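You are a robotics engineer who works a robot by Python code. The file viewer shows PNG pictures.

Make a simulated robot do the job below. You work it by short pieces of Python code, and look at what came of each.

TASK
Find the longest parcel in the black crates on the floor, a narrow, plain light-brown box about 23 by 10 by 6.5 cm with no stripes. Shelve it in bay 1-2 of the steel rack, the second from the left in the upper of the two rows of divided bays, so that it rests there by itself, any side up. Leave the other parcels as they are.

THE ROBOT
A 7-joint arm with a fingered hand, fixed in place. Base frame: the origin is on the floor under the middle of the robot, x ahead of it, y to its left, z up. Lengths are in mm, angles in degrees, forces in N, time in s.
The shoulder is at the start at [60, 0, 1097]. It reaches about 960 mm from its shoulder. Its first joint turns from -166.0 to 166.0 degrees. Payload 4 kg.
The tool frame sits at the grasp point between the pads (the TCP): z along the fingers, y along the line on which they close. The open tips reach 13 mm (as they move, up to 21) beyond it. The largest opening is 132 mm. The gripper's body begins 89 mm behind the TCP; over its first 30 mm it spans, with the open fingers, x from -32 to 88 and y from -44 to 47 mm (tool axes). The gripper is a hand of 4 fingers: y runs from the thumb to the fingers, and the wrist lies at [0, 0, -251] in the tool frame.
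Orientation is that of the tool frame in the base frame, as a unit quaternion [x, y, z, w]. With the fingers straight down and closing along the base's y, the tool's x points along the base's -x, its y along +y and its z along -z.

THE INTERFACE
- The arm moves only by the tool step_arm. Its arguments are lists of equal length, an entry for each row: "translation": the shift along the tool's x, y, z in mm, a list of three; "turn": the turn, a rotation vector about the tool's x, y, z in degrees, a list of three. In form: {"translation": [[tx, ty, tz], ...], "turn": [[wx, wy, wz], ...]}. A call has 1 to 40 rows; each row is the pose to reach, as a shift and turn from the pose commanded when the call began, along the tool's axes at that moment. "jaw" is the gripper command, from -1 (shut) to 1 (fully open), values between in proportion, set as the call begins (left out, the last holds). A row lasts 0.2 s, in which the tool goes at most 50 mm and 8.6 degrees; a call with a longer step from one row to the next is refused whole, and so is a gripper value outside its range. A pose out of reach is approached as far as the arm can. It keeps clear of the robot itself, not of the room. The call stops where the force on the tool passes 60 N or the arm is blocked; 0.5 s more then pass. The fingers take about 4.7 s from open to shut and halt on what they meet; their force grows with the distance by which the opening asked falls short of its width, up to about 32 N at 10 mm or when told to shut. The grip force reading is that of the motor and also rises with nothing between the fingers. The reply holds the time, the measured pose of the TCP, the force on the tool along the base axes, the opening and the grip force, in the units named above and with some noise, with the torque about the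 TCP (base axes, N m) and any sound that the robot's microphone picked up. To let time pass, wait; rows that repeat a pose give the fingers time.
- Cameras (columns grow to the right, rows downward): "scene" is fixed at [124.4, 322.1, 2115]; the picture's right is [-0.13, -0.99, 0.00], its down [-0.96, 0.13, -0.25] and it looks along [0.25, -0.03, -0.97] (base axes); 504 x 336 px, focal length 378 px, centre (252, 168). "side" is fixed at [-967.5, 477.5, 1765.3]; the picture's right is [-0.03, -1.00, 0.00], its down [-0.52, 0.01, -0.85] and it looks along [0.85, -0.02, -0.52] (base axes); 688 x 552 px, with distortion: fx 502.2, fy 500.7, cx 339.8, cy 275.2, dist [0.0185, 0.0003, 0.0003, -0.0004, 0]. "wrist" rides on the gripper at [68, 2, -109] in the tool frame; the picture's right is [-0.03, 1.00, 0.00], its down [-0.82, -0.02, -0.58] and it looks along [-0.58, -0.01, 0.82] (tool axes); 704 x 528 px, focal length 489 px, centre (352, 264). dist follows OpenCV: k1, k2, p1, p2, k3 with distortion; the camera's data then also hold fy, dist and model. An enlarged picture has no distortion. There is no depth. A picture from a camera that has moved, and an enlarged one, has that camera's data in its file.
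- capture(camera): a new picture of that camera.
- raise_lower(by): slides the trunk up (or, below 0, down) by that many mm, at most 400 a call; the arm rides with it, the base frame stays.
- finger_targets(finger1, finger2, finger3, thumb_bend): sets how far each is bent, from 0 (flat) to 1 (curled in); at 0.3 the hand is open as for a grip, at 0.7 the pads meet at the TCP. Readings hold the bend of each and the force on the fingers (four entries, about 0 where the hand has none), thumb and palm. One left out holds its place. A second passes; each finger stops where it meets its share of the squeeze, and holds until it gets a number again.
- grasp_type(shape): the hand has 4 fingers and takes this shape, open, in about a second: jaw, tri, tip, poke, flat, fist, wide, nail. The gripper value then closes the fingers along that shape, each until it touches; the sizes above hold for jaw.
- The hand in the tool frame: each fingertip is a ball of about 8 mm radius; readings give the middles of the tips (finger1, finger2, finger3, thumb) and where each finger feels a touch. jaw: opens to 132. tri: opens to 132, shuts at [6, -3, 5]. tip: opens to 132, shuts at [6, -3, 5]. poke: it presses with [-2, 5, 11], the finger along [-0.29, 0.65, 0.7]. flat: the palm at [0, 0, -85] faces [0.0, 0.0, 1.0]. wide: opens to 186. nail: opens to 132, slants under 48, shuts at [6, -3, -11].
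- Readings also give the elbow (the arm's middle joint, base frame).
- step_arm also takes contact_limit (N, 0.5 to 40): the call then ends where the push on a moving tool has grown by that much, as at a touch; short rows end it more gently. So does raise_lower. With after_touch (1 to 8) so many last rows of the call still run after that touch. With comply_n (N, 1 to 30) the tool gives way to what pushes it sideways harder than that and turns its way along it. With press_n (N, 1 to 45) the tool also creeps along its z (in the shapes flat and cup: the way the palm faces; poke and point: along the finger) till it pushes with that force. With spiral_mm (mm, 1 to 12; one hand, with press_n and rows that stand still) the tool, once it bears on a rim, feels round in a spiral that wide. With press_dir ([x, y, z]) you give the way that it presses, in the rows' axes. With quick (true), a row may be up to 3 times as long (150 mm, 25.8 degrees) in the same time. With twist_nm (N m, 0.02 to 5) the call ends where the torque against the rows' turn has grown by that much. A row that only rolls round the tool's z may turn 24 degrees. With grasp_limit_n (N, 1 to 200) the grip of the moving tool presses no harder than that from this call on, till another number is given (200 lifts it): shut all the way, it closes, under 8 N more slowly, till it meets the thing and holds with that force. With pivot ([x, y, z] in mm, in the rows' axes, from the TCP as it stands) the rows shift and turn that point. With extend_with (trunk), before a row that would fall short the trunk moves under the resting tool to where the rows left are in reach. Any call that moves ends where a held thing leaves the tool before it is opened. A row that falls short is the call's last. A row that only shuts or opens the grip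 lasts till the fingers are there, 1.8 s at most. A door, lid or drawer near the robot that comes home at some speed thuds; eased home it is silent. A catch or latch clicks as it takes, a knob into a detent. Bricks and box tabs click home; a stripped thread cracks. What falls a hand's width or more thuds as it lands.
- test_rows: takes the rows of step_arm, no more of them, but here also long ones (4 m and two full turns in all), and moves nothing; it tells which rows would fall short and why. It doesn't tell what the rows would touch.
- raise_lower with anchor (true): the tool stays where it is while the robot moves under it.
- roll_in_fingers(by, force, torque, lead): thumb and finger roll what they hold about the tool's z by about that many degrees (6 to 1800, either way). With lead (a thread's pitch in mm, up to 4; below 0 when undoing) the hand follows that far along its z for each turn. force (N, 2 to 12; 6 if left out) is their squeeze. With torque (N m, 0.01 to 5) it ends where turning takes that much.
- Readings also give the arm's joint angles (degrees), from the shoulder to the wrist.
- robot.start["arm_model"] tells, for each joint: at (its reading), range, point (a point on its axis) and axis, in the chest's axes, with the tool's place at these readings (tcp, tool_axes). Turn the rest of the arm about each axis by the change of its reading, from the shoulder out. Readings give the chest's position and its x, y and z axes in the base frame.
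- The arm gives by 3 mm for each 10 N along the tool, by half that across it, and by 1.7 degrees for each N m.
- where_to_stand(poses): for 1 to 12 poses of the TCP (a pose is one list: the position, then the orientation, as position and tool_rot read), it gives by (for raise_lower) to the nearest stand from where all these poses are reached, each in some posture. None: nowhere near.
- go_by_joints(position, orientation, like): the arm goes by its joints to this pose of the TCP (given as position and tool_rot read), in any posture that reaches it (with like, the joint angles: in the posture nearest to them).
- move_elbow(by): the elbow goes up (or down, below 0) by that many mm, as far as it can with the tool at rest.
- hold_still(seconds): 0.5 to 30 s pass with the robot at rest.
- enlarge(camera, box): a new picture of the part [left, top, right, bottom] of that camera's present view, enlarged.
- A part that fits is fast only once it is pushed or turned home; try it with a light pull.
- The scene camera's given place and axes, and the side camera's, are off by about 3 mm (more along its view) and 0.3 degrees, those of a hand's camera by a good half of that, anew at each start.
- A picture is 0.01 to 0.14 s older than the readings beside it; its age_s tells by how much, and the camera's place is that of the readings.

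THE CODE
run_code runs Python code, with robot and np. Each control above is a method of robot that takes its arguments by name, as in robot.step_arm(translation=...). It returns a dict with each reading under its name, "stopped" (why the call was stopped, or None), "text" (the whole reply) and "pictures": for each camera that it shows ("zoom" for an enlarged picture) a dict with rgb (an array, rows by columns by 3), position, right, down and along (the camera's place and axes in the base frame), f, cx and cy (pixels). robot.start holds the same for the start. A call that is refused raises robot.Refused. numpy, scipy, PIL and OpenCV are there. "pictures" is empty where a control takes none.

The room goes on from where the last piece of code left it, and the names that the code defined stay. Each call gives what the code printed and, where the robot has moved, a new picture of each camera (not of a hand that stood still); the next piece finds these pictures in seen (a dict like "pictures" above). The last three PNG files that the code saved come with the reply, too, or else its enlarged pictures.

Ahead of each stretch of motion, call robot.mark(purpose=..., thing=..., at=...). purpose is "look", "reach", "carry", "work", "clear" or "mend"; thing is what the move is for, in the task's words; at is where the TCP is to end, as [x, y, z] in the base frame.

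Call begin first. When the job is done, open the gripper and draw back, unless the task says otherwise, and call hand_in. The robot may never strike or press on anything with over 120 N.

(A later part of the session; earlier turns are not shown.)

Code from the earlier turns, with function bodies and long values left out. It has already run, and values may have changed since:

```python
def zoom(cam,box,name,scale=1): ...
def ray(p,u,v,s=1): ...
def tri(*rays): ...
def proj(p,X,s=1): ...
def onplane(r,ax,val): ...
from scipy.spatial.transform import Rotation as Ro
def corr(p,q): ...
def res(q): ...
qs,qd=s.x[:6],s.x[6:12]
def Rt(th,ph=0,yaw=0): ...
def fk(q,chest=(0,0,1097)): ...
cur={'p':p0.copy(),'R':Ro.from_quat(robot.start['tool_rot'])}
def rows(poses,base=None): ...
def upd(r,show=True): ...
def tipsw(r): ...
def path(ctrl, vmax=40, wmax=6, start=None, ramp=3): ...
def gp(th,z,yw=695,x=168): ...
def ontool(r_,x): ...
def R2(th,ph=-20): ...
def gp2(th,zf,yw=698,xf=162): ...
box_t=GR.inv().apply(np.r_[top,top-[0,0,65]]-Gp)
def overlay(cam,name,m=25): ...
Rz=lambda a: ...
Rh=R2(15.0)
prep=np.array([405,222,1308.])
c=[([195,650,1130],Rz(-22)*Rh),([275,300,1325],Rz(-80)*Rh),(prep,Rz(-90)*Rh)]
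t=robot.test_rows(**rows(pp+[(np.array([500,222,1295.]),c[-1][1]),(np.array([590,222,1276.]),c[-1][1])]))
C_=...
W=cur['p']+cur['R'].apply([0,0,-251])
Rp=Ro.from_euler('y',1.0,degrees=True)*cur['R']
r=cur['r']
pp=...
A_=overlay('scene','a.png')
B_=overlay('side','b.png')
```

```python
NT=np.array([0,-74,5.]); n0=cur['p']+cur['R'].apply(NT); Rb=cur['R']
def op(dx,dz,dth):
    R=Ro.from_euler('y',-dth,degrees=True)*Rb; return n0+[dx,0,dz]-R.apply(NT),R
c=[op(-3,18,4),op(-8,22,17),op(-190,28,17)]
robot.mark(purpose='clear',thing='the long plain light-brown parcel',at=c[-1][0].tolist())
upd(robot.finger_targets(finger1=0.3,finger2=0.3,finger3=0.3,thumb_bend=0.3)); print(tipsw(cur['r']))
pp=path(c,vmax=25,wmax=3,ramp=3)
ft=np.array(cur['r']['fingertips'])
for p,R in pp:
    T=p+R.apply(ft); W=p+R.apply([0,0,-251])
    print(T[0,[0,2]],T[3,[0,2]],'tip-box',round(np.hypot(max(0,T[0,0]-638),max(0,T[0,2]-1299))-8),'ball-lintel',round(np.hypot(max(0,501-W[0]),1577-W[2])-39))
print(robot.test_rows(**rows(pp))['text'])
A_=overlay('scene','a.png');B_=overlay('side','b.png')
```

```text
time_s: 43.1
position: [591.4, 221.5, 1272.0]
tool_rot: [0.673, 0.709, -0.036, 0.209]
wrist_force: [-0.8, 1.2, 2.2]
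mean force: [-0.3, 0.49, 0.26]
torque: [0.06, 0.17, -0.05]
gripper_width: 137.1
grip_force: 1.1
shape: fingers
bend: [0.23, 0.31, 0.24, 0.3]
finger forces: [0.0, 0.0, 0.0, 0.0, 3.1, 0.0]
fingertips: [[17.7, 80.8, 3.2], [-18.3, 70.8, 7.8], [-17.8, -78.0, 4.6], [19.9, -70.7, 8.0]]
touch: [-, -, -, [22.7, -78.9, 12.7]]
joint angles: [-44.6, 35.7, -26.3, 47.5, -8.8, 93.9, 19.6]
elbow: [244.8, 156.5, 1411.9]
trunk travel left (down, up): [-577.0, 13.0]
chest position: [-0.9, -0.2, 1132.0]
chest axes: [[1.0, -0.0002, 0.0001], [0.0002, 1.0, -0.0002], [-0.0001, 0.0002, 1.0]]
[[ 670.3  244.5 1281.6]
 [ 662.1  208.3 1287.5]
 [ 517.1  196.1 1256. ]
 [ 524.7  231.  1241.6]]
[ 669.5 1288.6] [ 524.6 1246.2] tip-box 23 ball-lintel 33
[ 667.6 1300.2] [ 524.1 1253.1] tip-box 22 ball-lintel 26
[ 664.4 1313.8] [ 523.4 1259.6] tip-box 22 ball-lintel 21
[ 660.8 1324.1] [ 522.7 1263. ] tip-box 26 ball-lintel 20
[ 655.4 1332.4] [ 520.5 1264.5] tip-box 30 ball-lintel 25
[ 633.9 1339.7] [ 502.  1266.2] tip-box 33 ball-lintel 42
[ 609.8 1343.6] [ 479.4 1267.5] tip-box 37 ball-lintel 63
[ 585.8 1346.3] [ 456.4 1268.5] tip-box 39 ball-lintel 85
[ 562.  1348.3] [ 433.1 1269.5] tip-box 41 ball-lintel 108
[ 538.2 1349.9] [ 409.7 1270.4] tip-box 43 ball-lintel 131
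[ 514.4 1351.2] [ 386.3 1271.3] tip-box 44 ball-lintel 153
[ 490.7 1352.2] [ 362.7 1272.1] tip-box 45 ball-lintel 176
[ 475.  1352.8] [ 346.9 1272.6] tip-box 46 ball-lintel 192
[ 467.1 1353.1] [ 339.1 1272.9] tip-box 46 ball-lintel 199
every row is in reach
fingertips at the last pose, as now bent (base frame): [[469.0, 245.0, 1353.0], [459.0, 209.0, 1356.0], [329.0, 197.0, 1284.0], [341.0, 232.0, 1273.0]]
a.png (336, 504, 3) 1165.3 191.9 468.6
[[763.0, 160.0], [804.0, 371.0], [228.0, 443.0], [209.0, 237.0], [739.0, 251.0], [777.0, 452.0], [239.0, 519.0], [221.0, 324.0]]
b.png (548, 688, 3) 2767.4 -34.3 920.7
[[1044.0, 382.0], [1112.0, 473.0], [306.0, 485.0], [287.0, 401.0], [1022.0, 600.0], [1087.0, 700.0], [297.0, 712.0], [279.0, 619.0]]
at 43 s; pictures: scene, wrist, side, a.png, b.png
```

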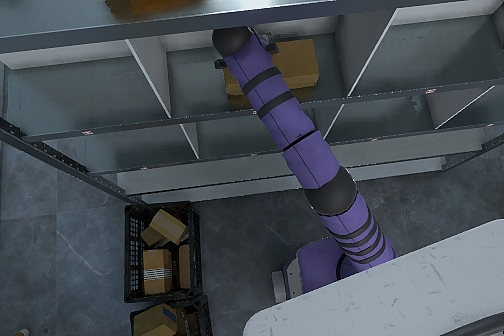

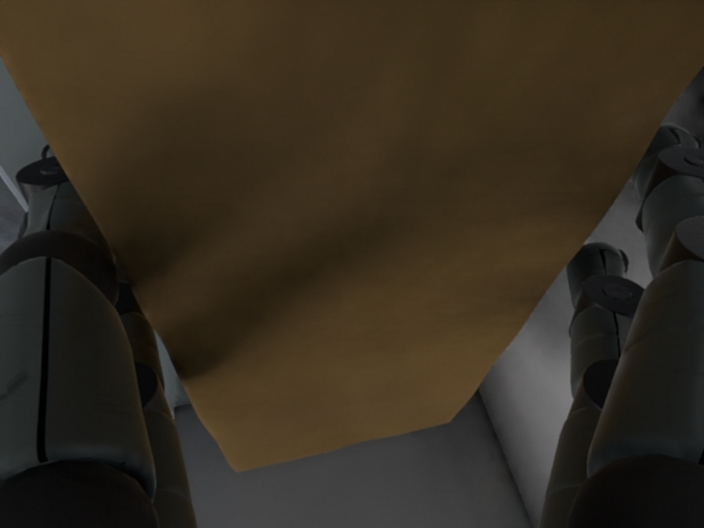

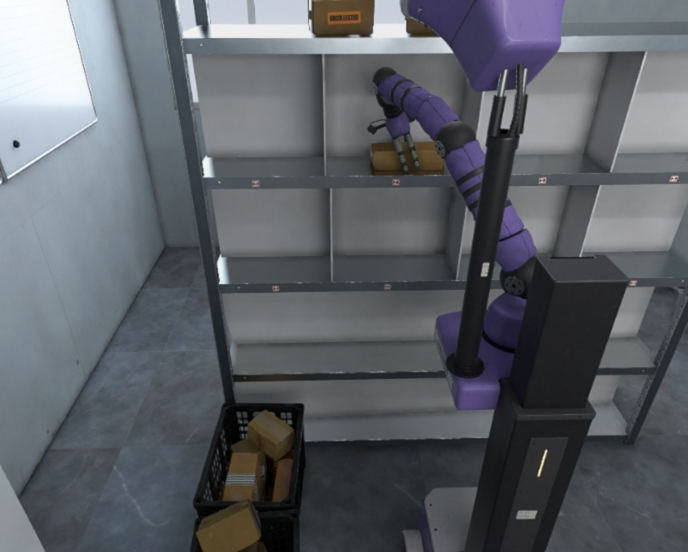

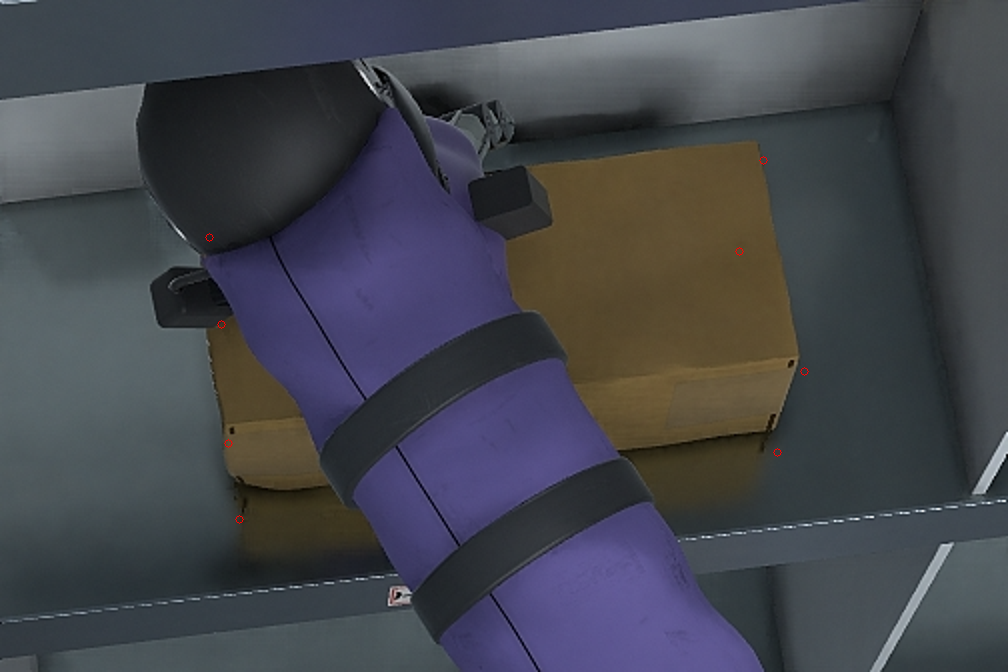

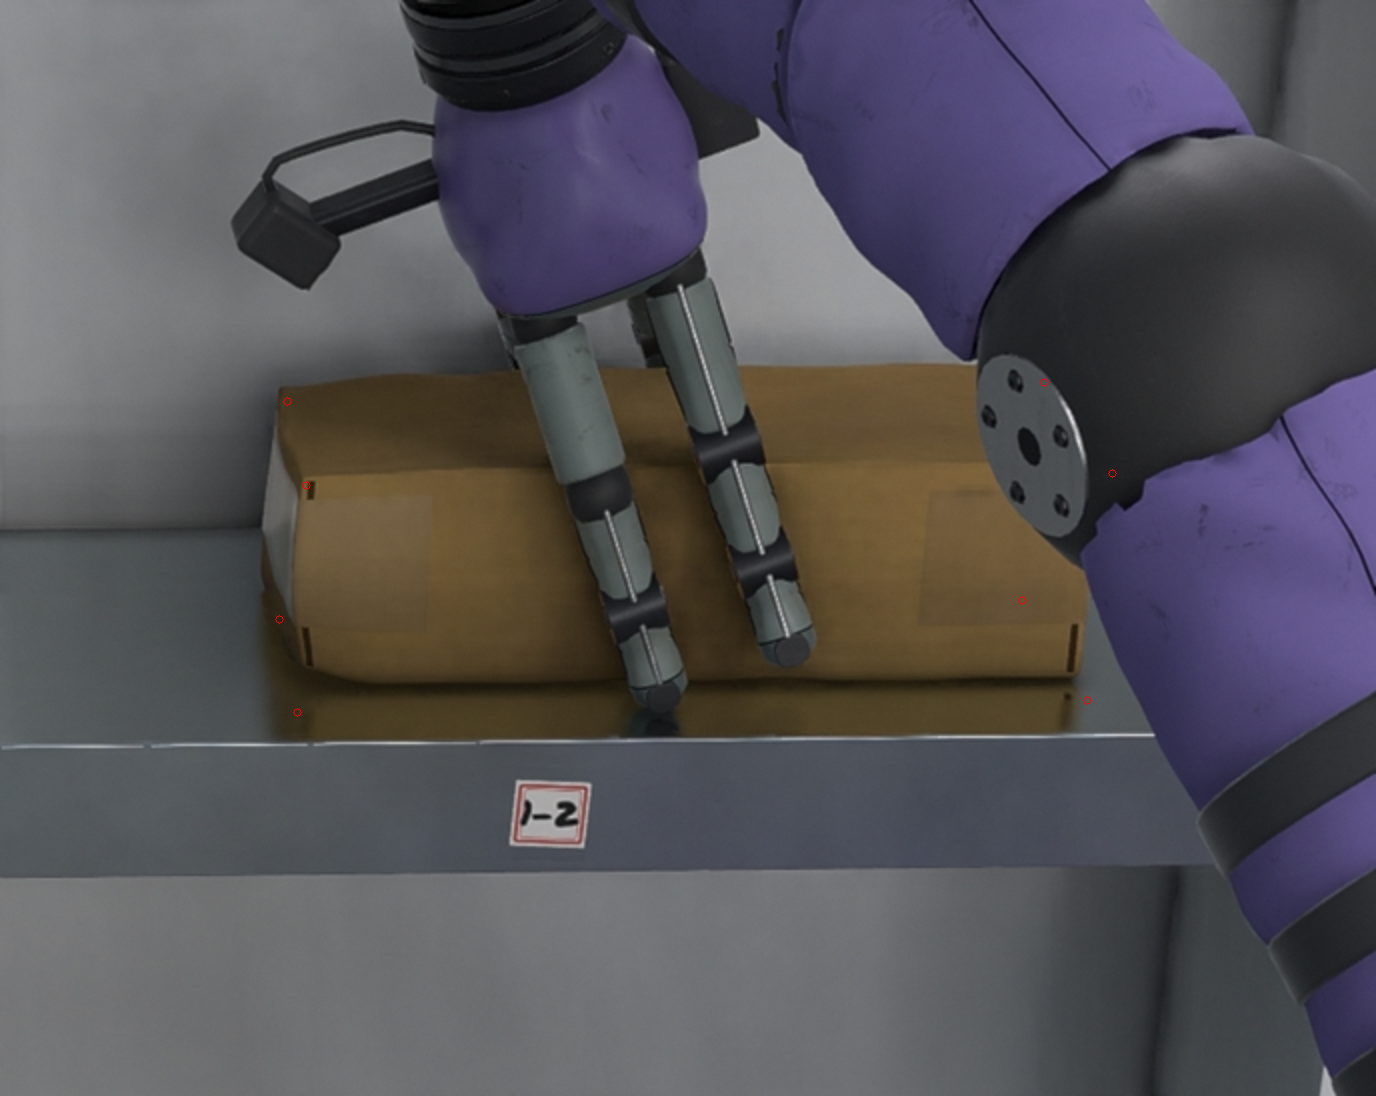

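```python
robot.mark(purpose='clear',thing='the long plain light-brown parcel',at=c[-1][0].tolist())
upd(robot.step_arm(**rows(pp)))
E1=corr(zoom('scene',[120,0,400,186],'a.png',2),qs)
zoom('scene',[110,190,230,336],'b.png',1)
_=zoom('side',[170,390,330,552],'c.png',1)
```

```text
time_s: 47.1
position: [398.1, 222.0, 1321.0]
tool_rot: [0.674, 0.668, 0.061, 0.31]
wrist_force: [0.7, 0.1, -0.7]
torque: [0.03, -0.04, 0.01]
gripper_width: 132.5
grip_force: 0.0
shape: fingers
bend: [0.3, 0.3, 0.3, 0.3]
finger forces: [0.0, 0.0, 0.0, 0.0, 0.1, 0.0]
fingertips: [[17.8, 74.2, 4.9], [-17.9, 74.7, 5.8], [-17.1, -73.9, 6.3], [19.7, -73.5, 5.1]]
joint angles: [-77.8, 0.7, -22.7, 92.3, -36.7, 87.1, 57.6]
elbow: [84.2, 35.1, 1499.8]
joints allow a turn about the tool's z of: [110.0, -230.0]
trunk travel left (down, up): [-577.0, 13.0]
chest position: [-0.6, -0.3, 1132.0]
chest axes: [[1.0, -0.0002, -0.0002], [0.0002, 1.0, -0.0001], [0.0002, 0.0001, 1.0]]
a.png (336, 504, 3) 680.4 237.6 302.4
b.png (336, 504, 3) 870.0 440.7 -50.6
c.png (548, 688, 3) 1706.1 647.7 -389.8
at 47 s; pictures: scene, wrist, side, a.png, b.png, c.png
```

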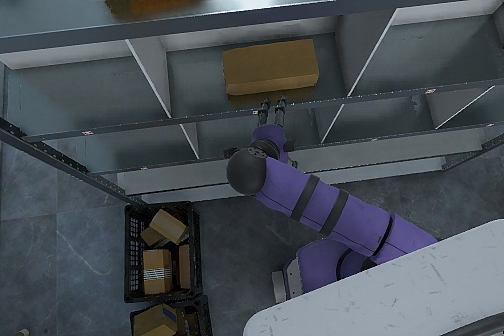

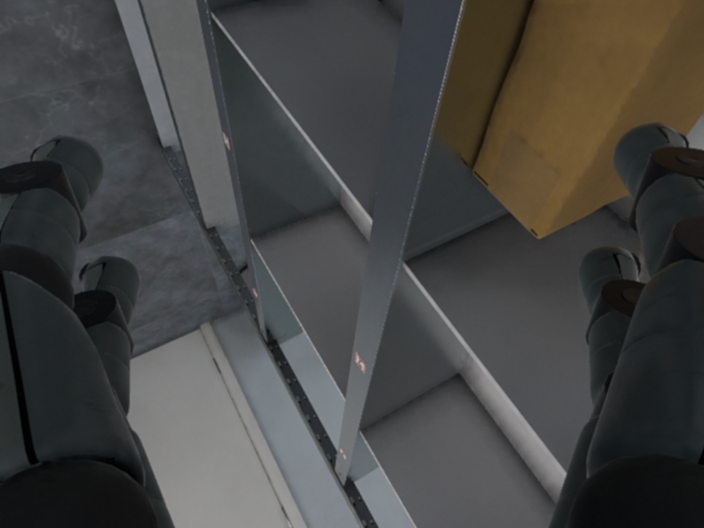

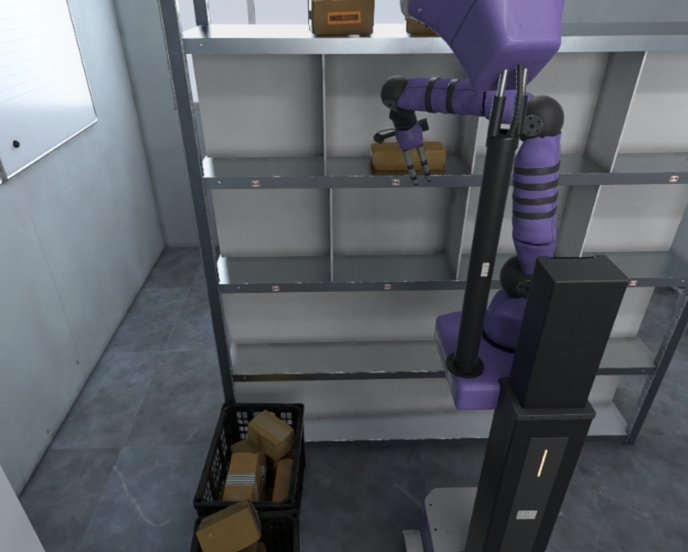

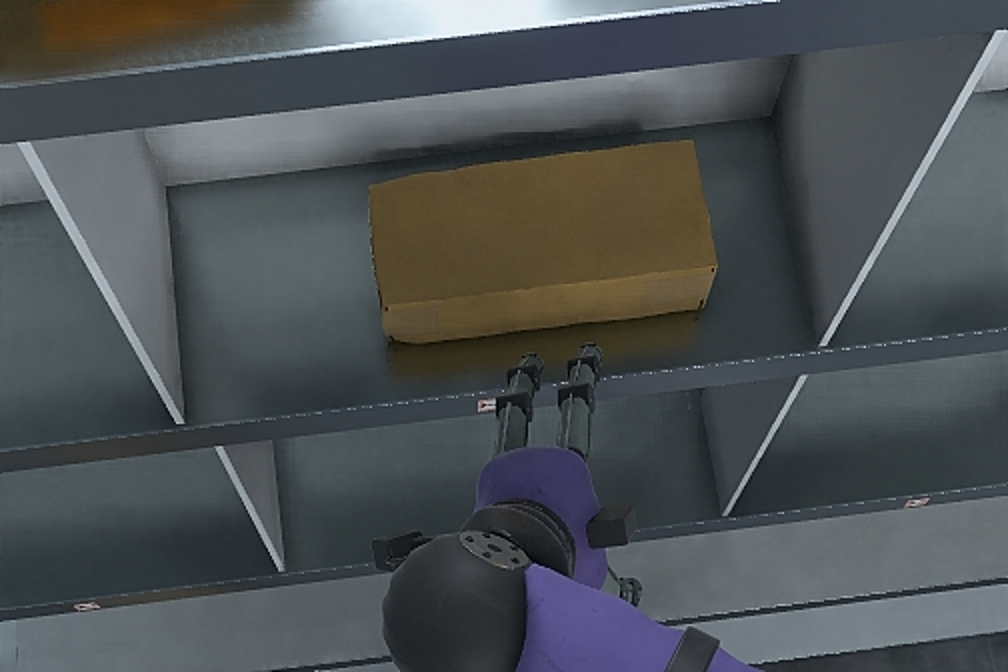

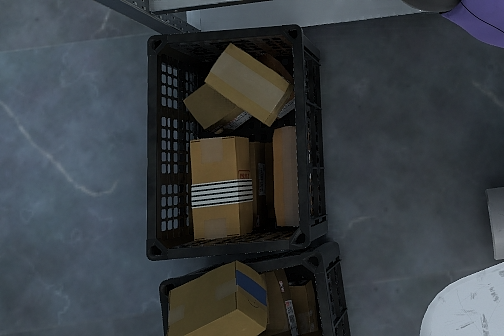

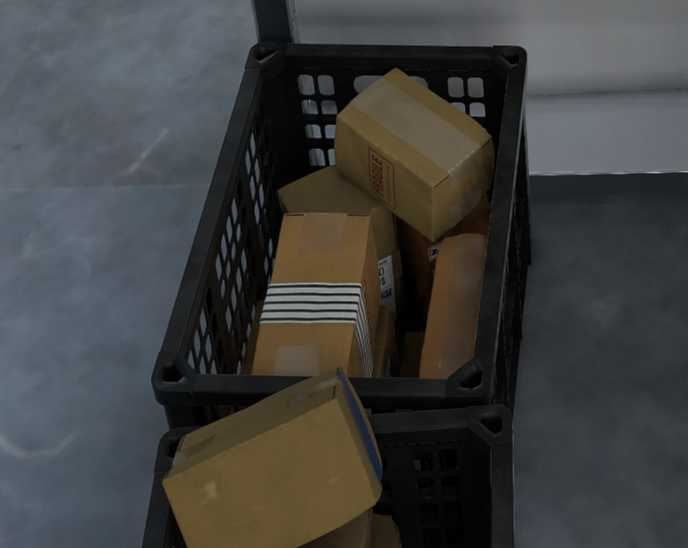

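Request:
hand_in()

```text
Handed in.
```

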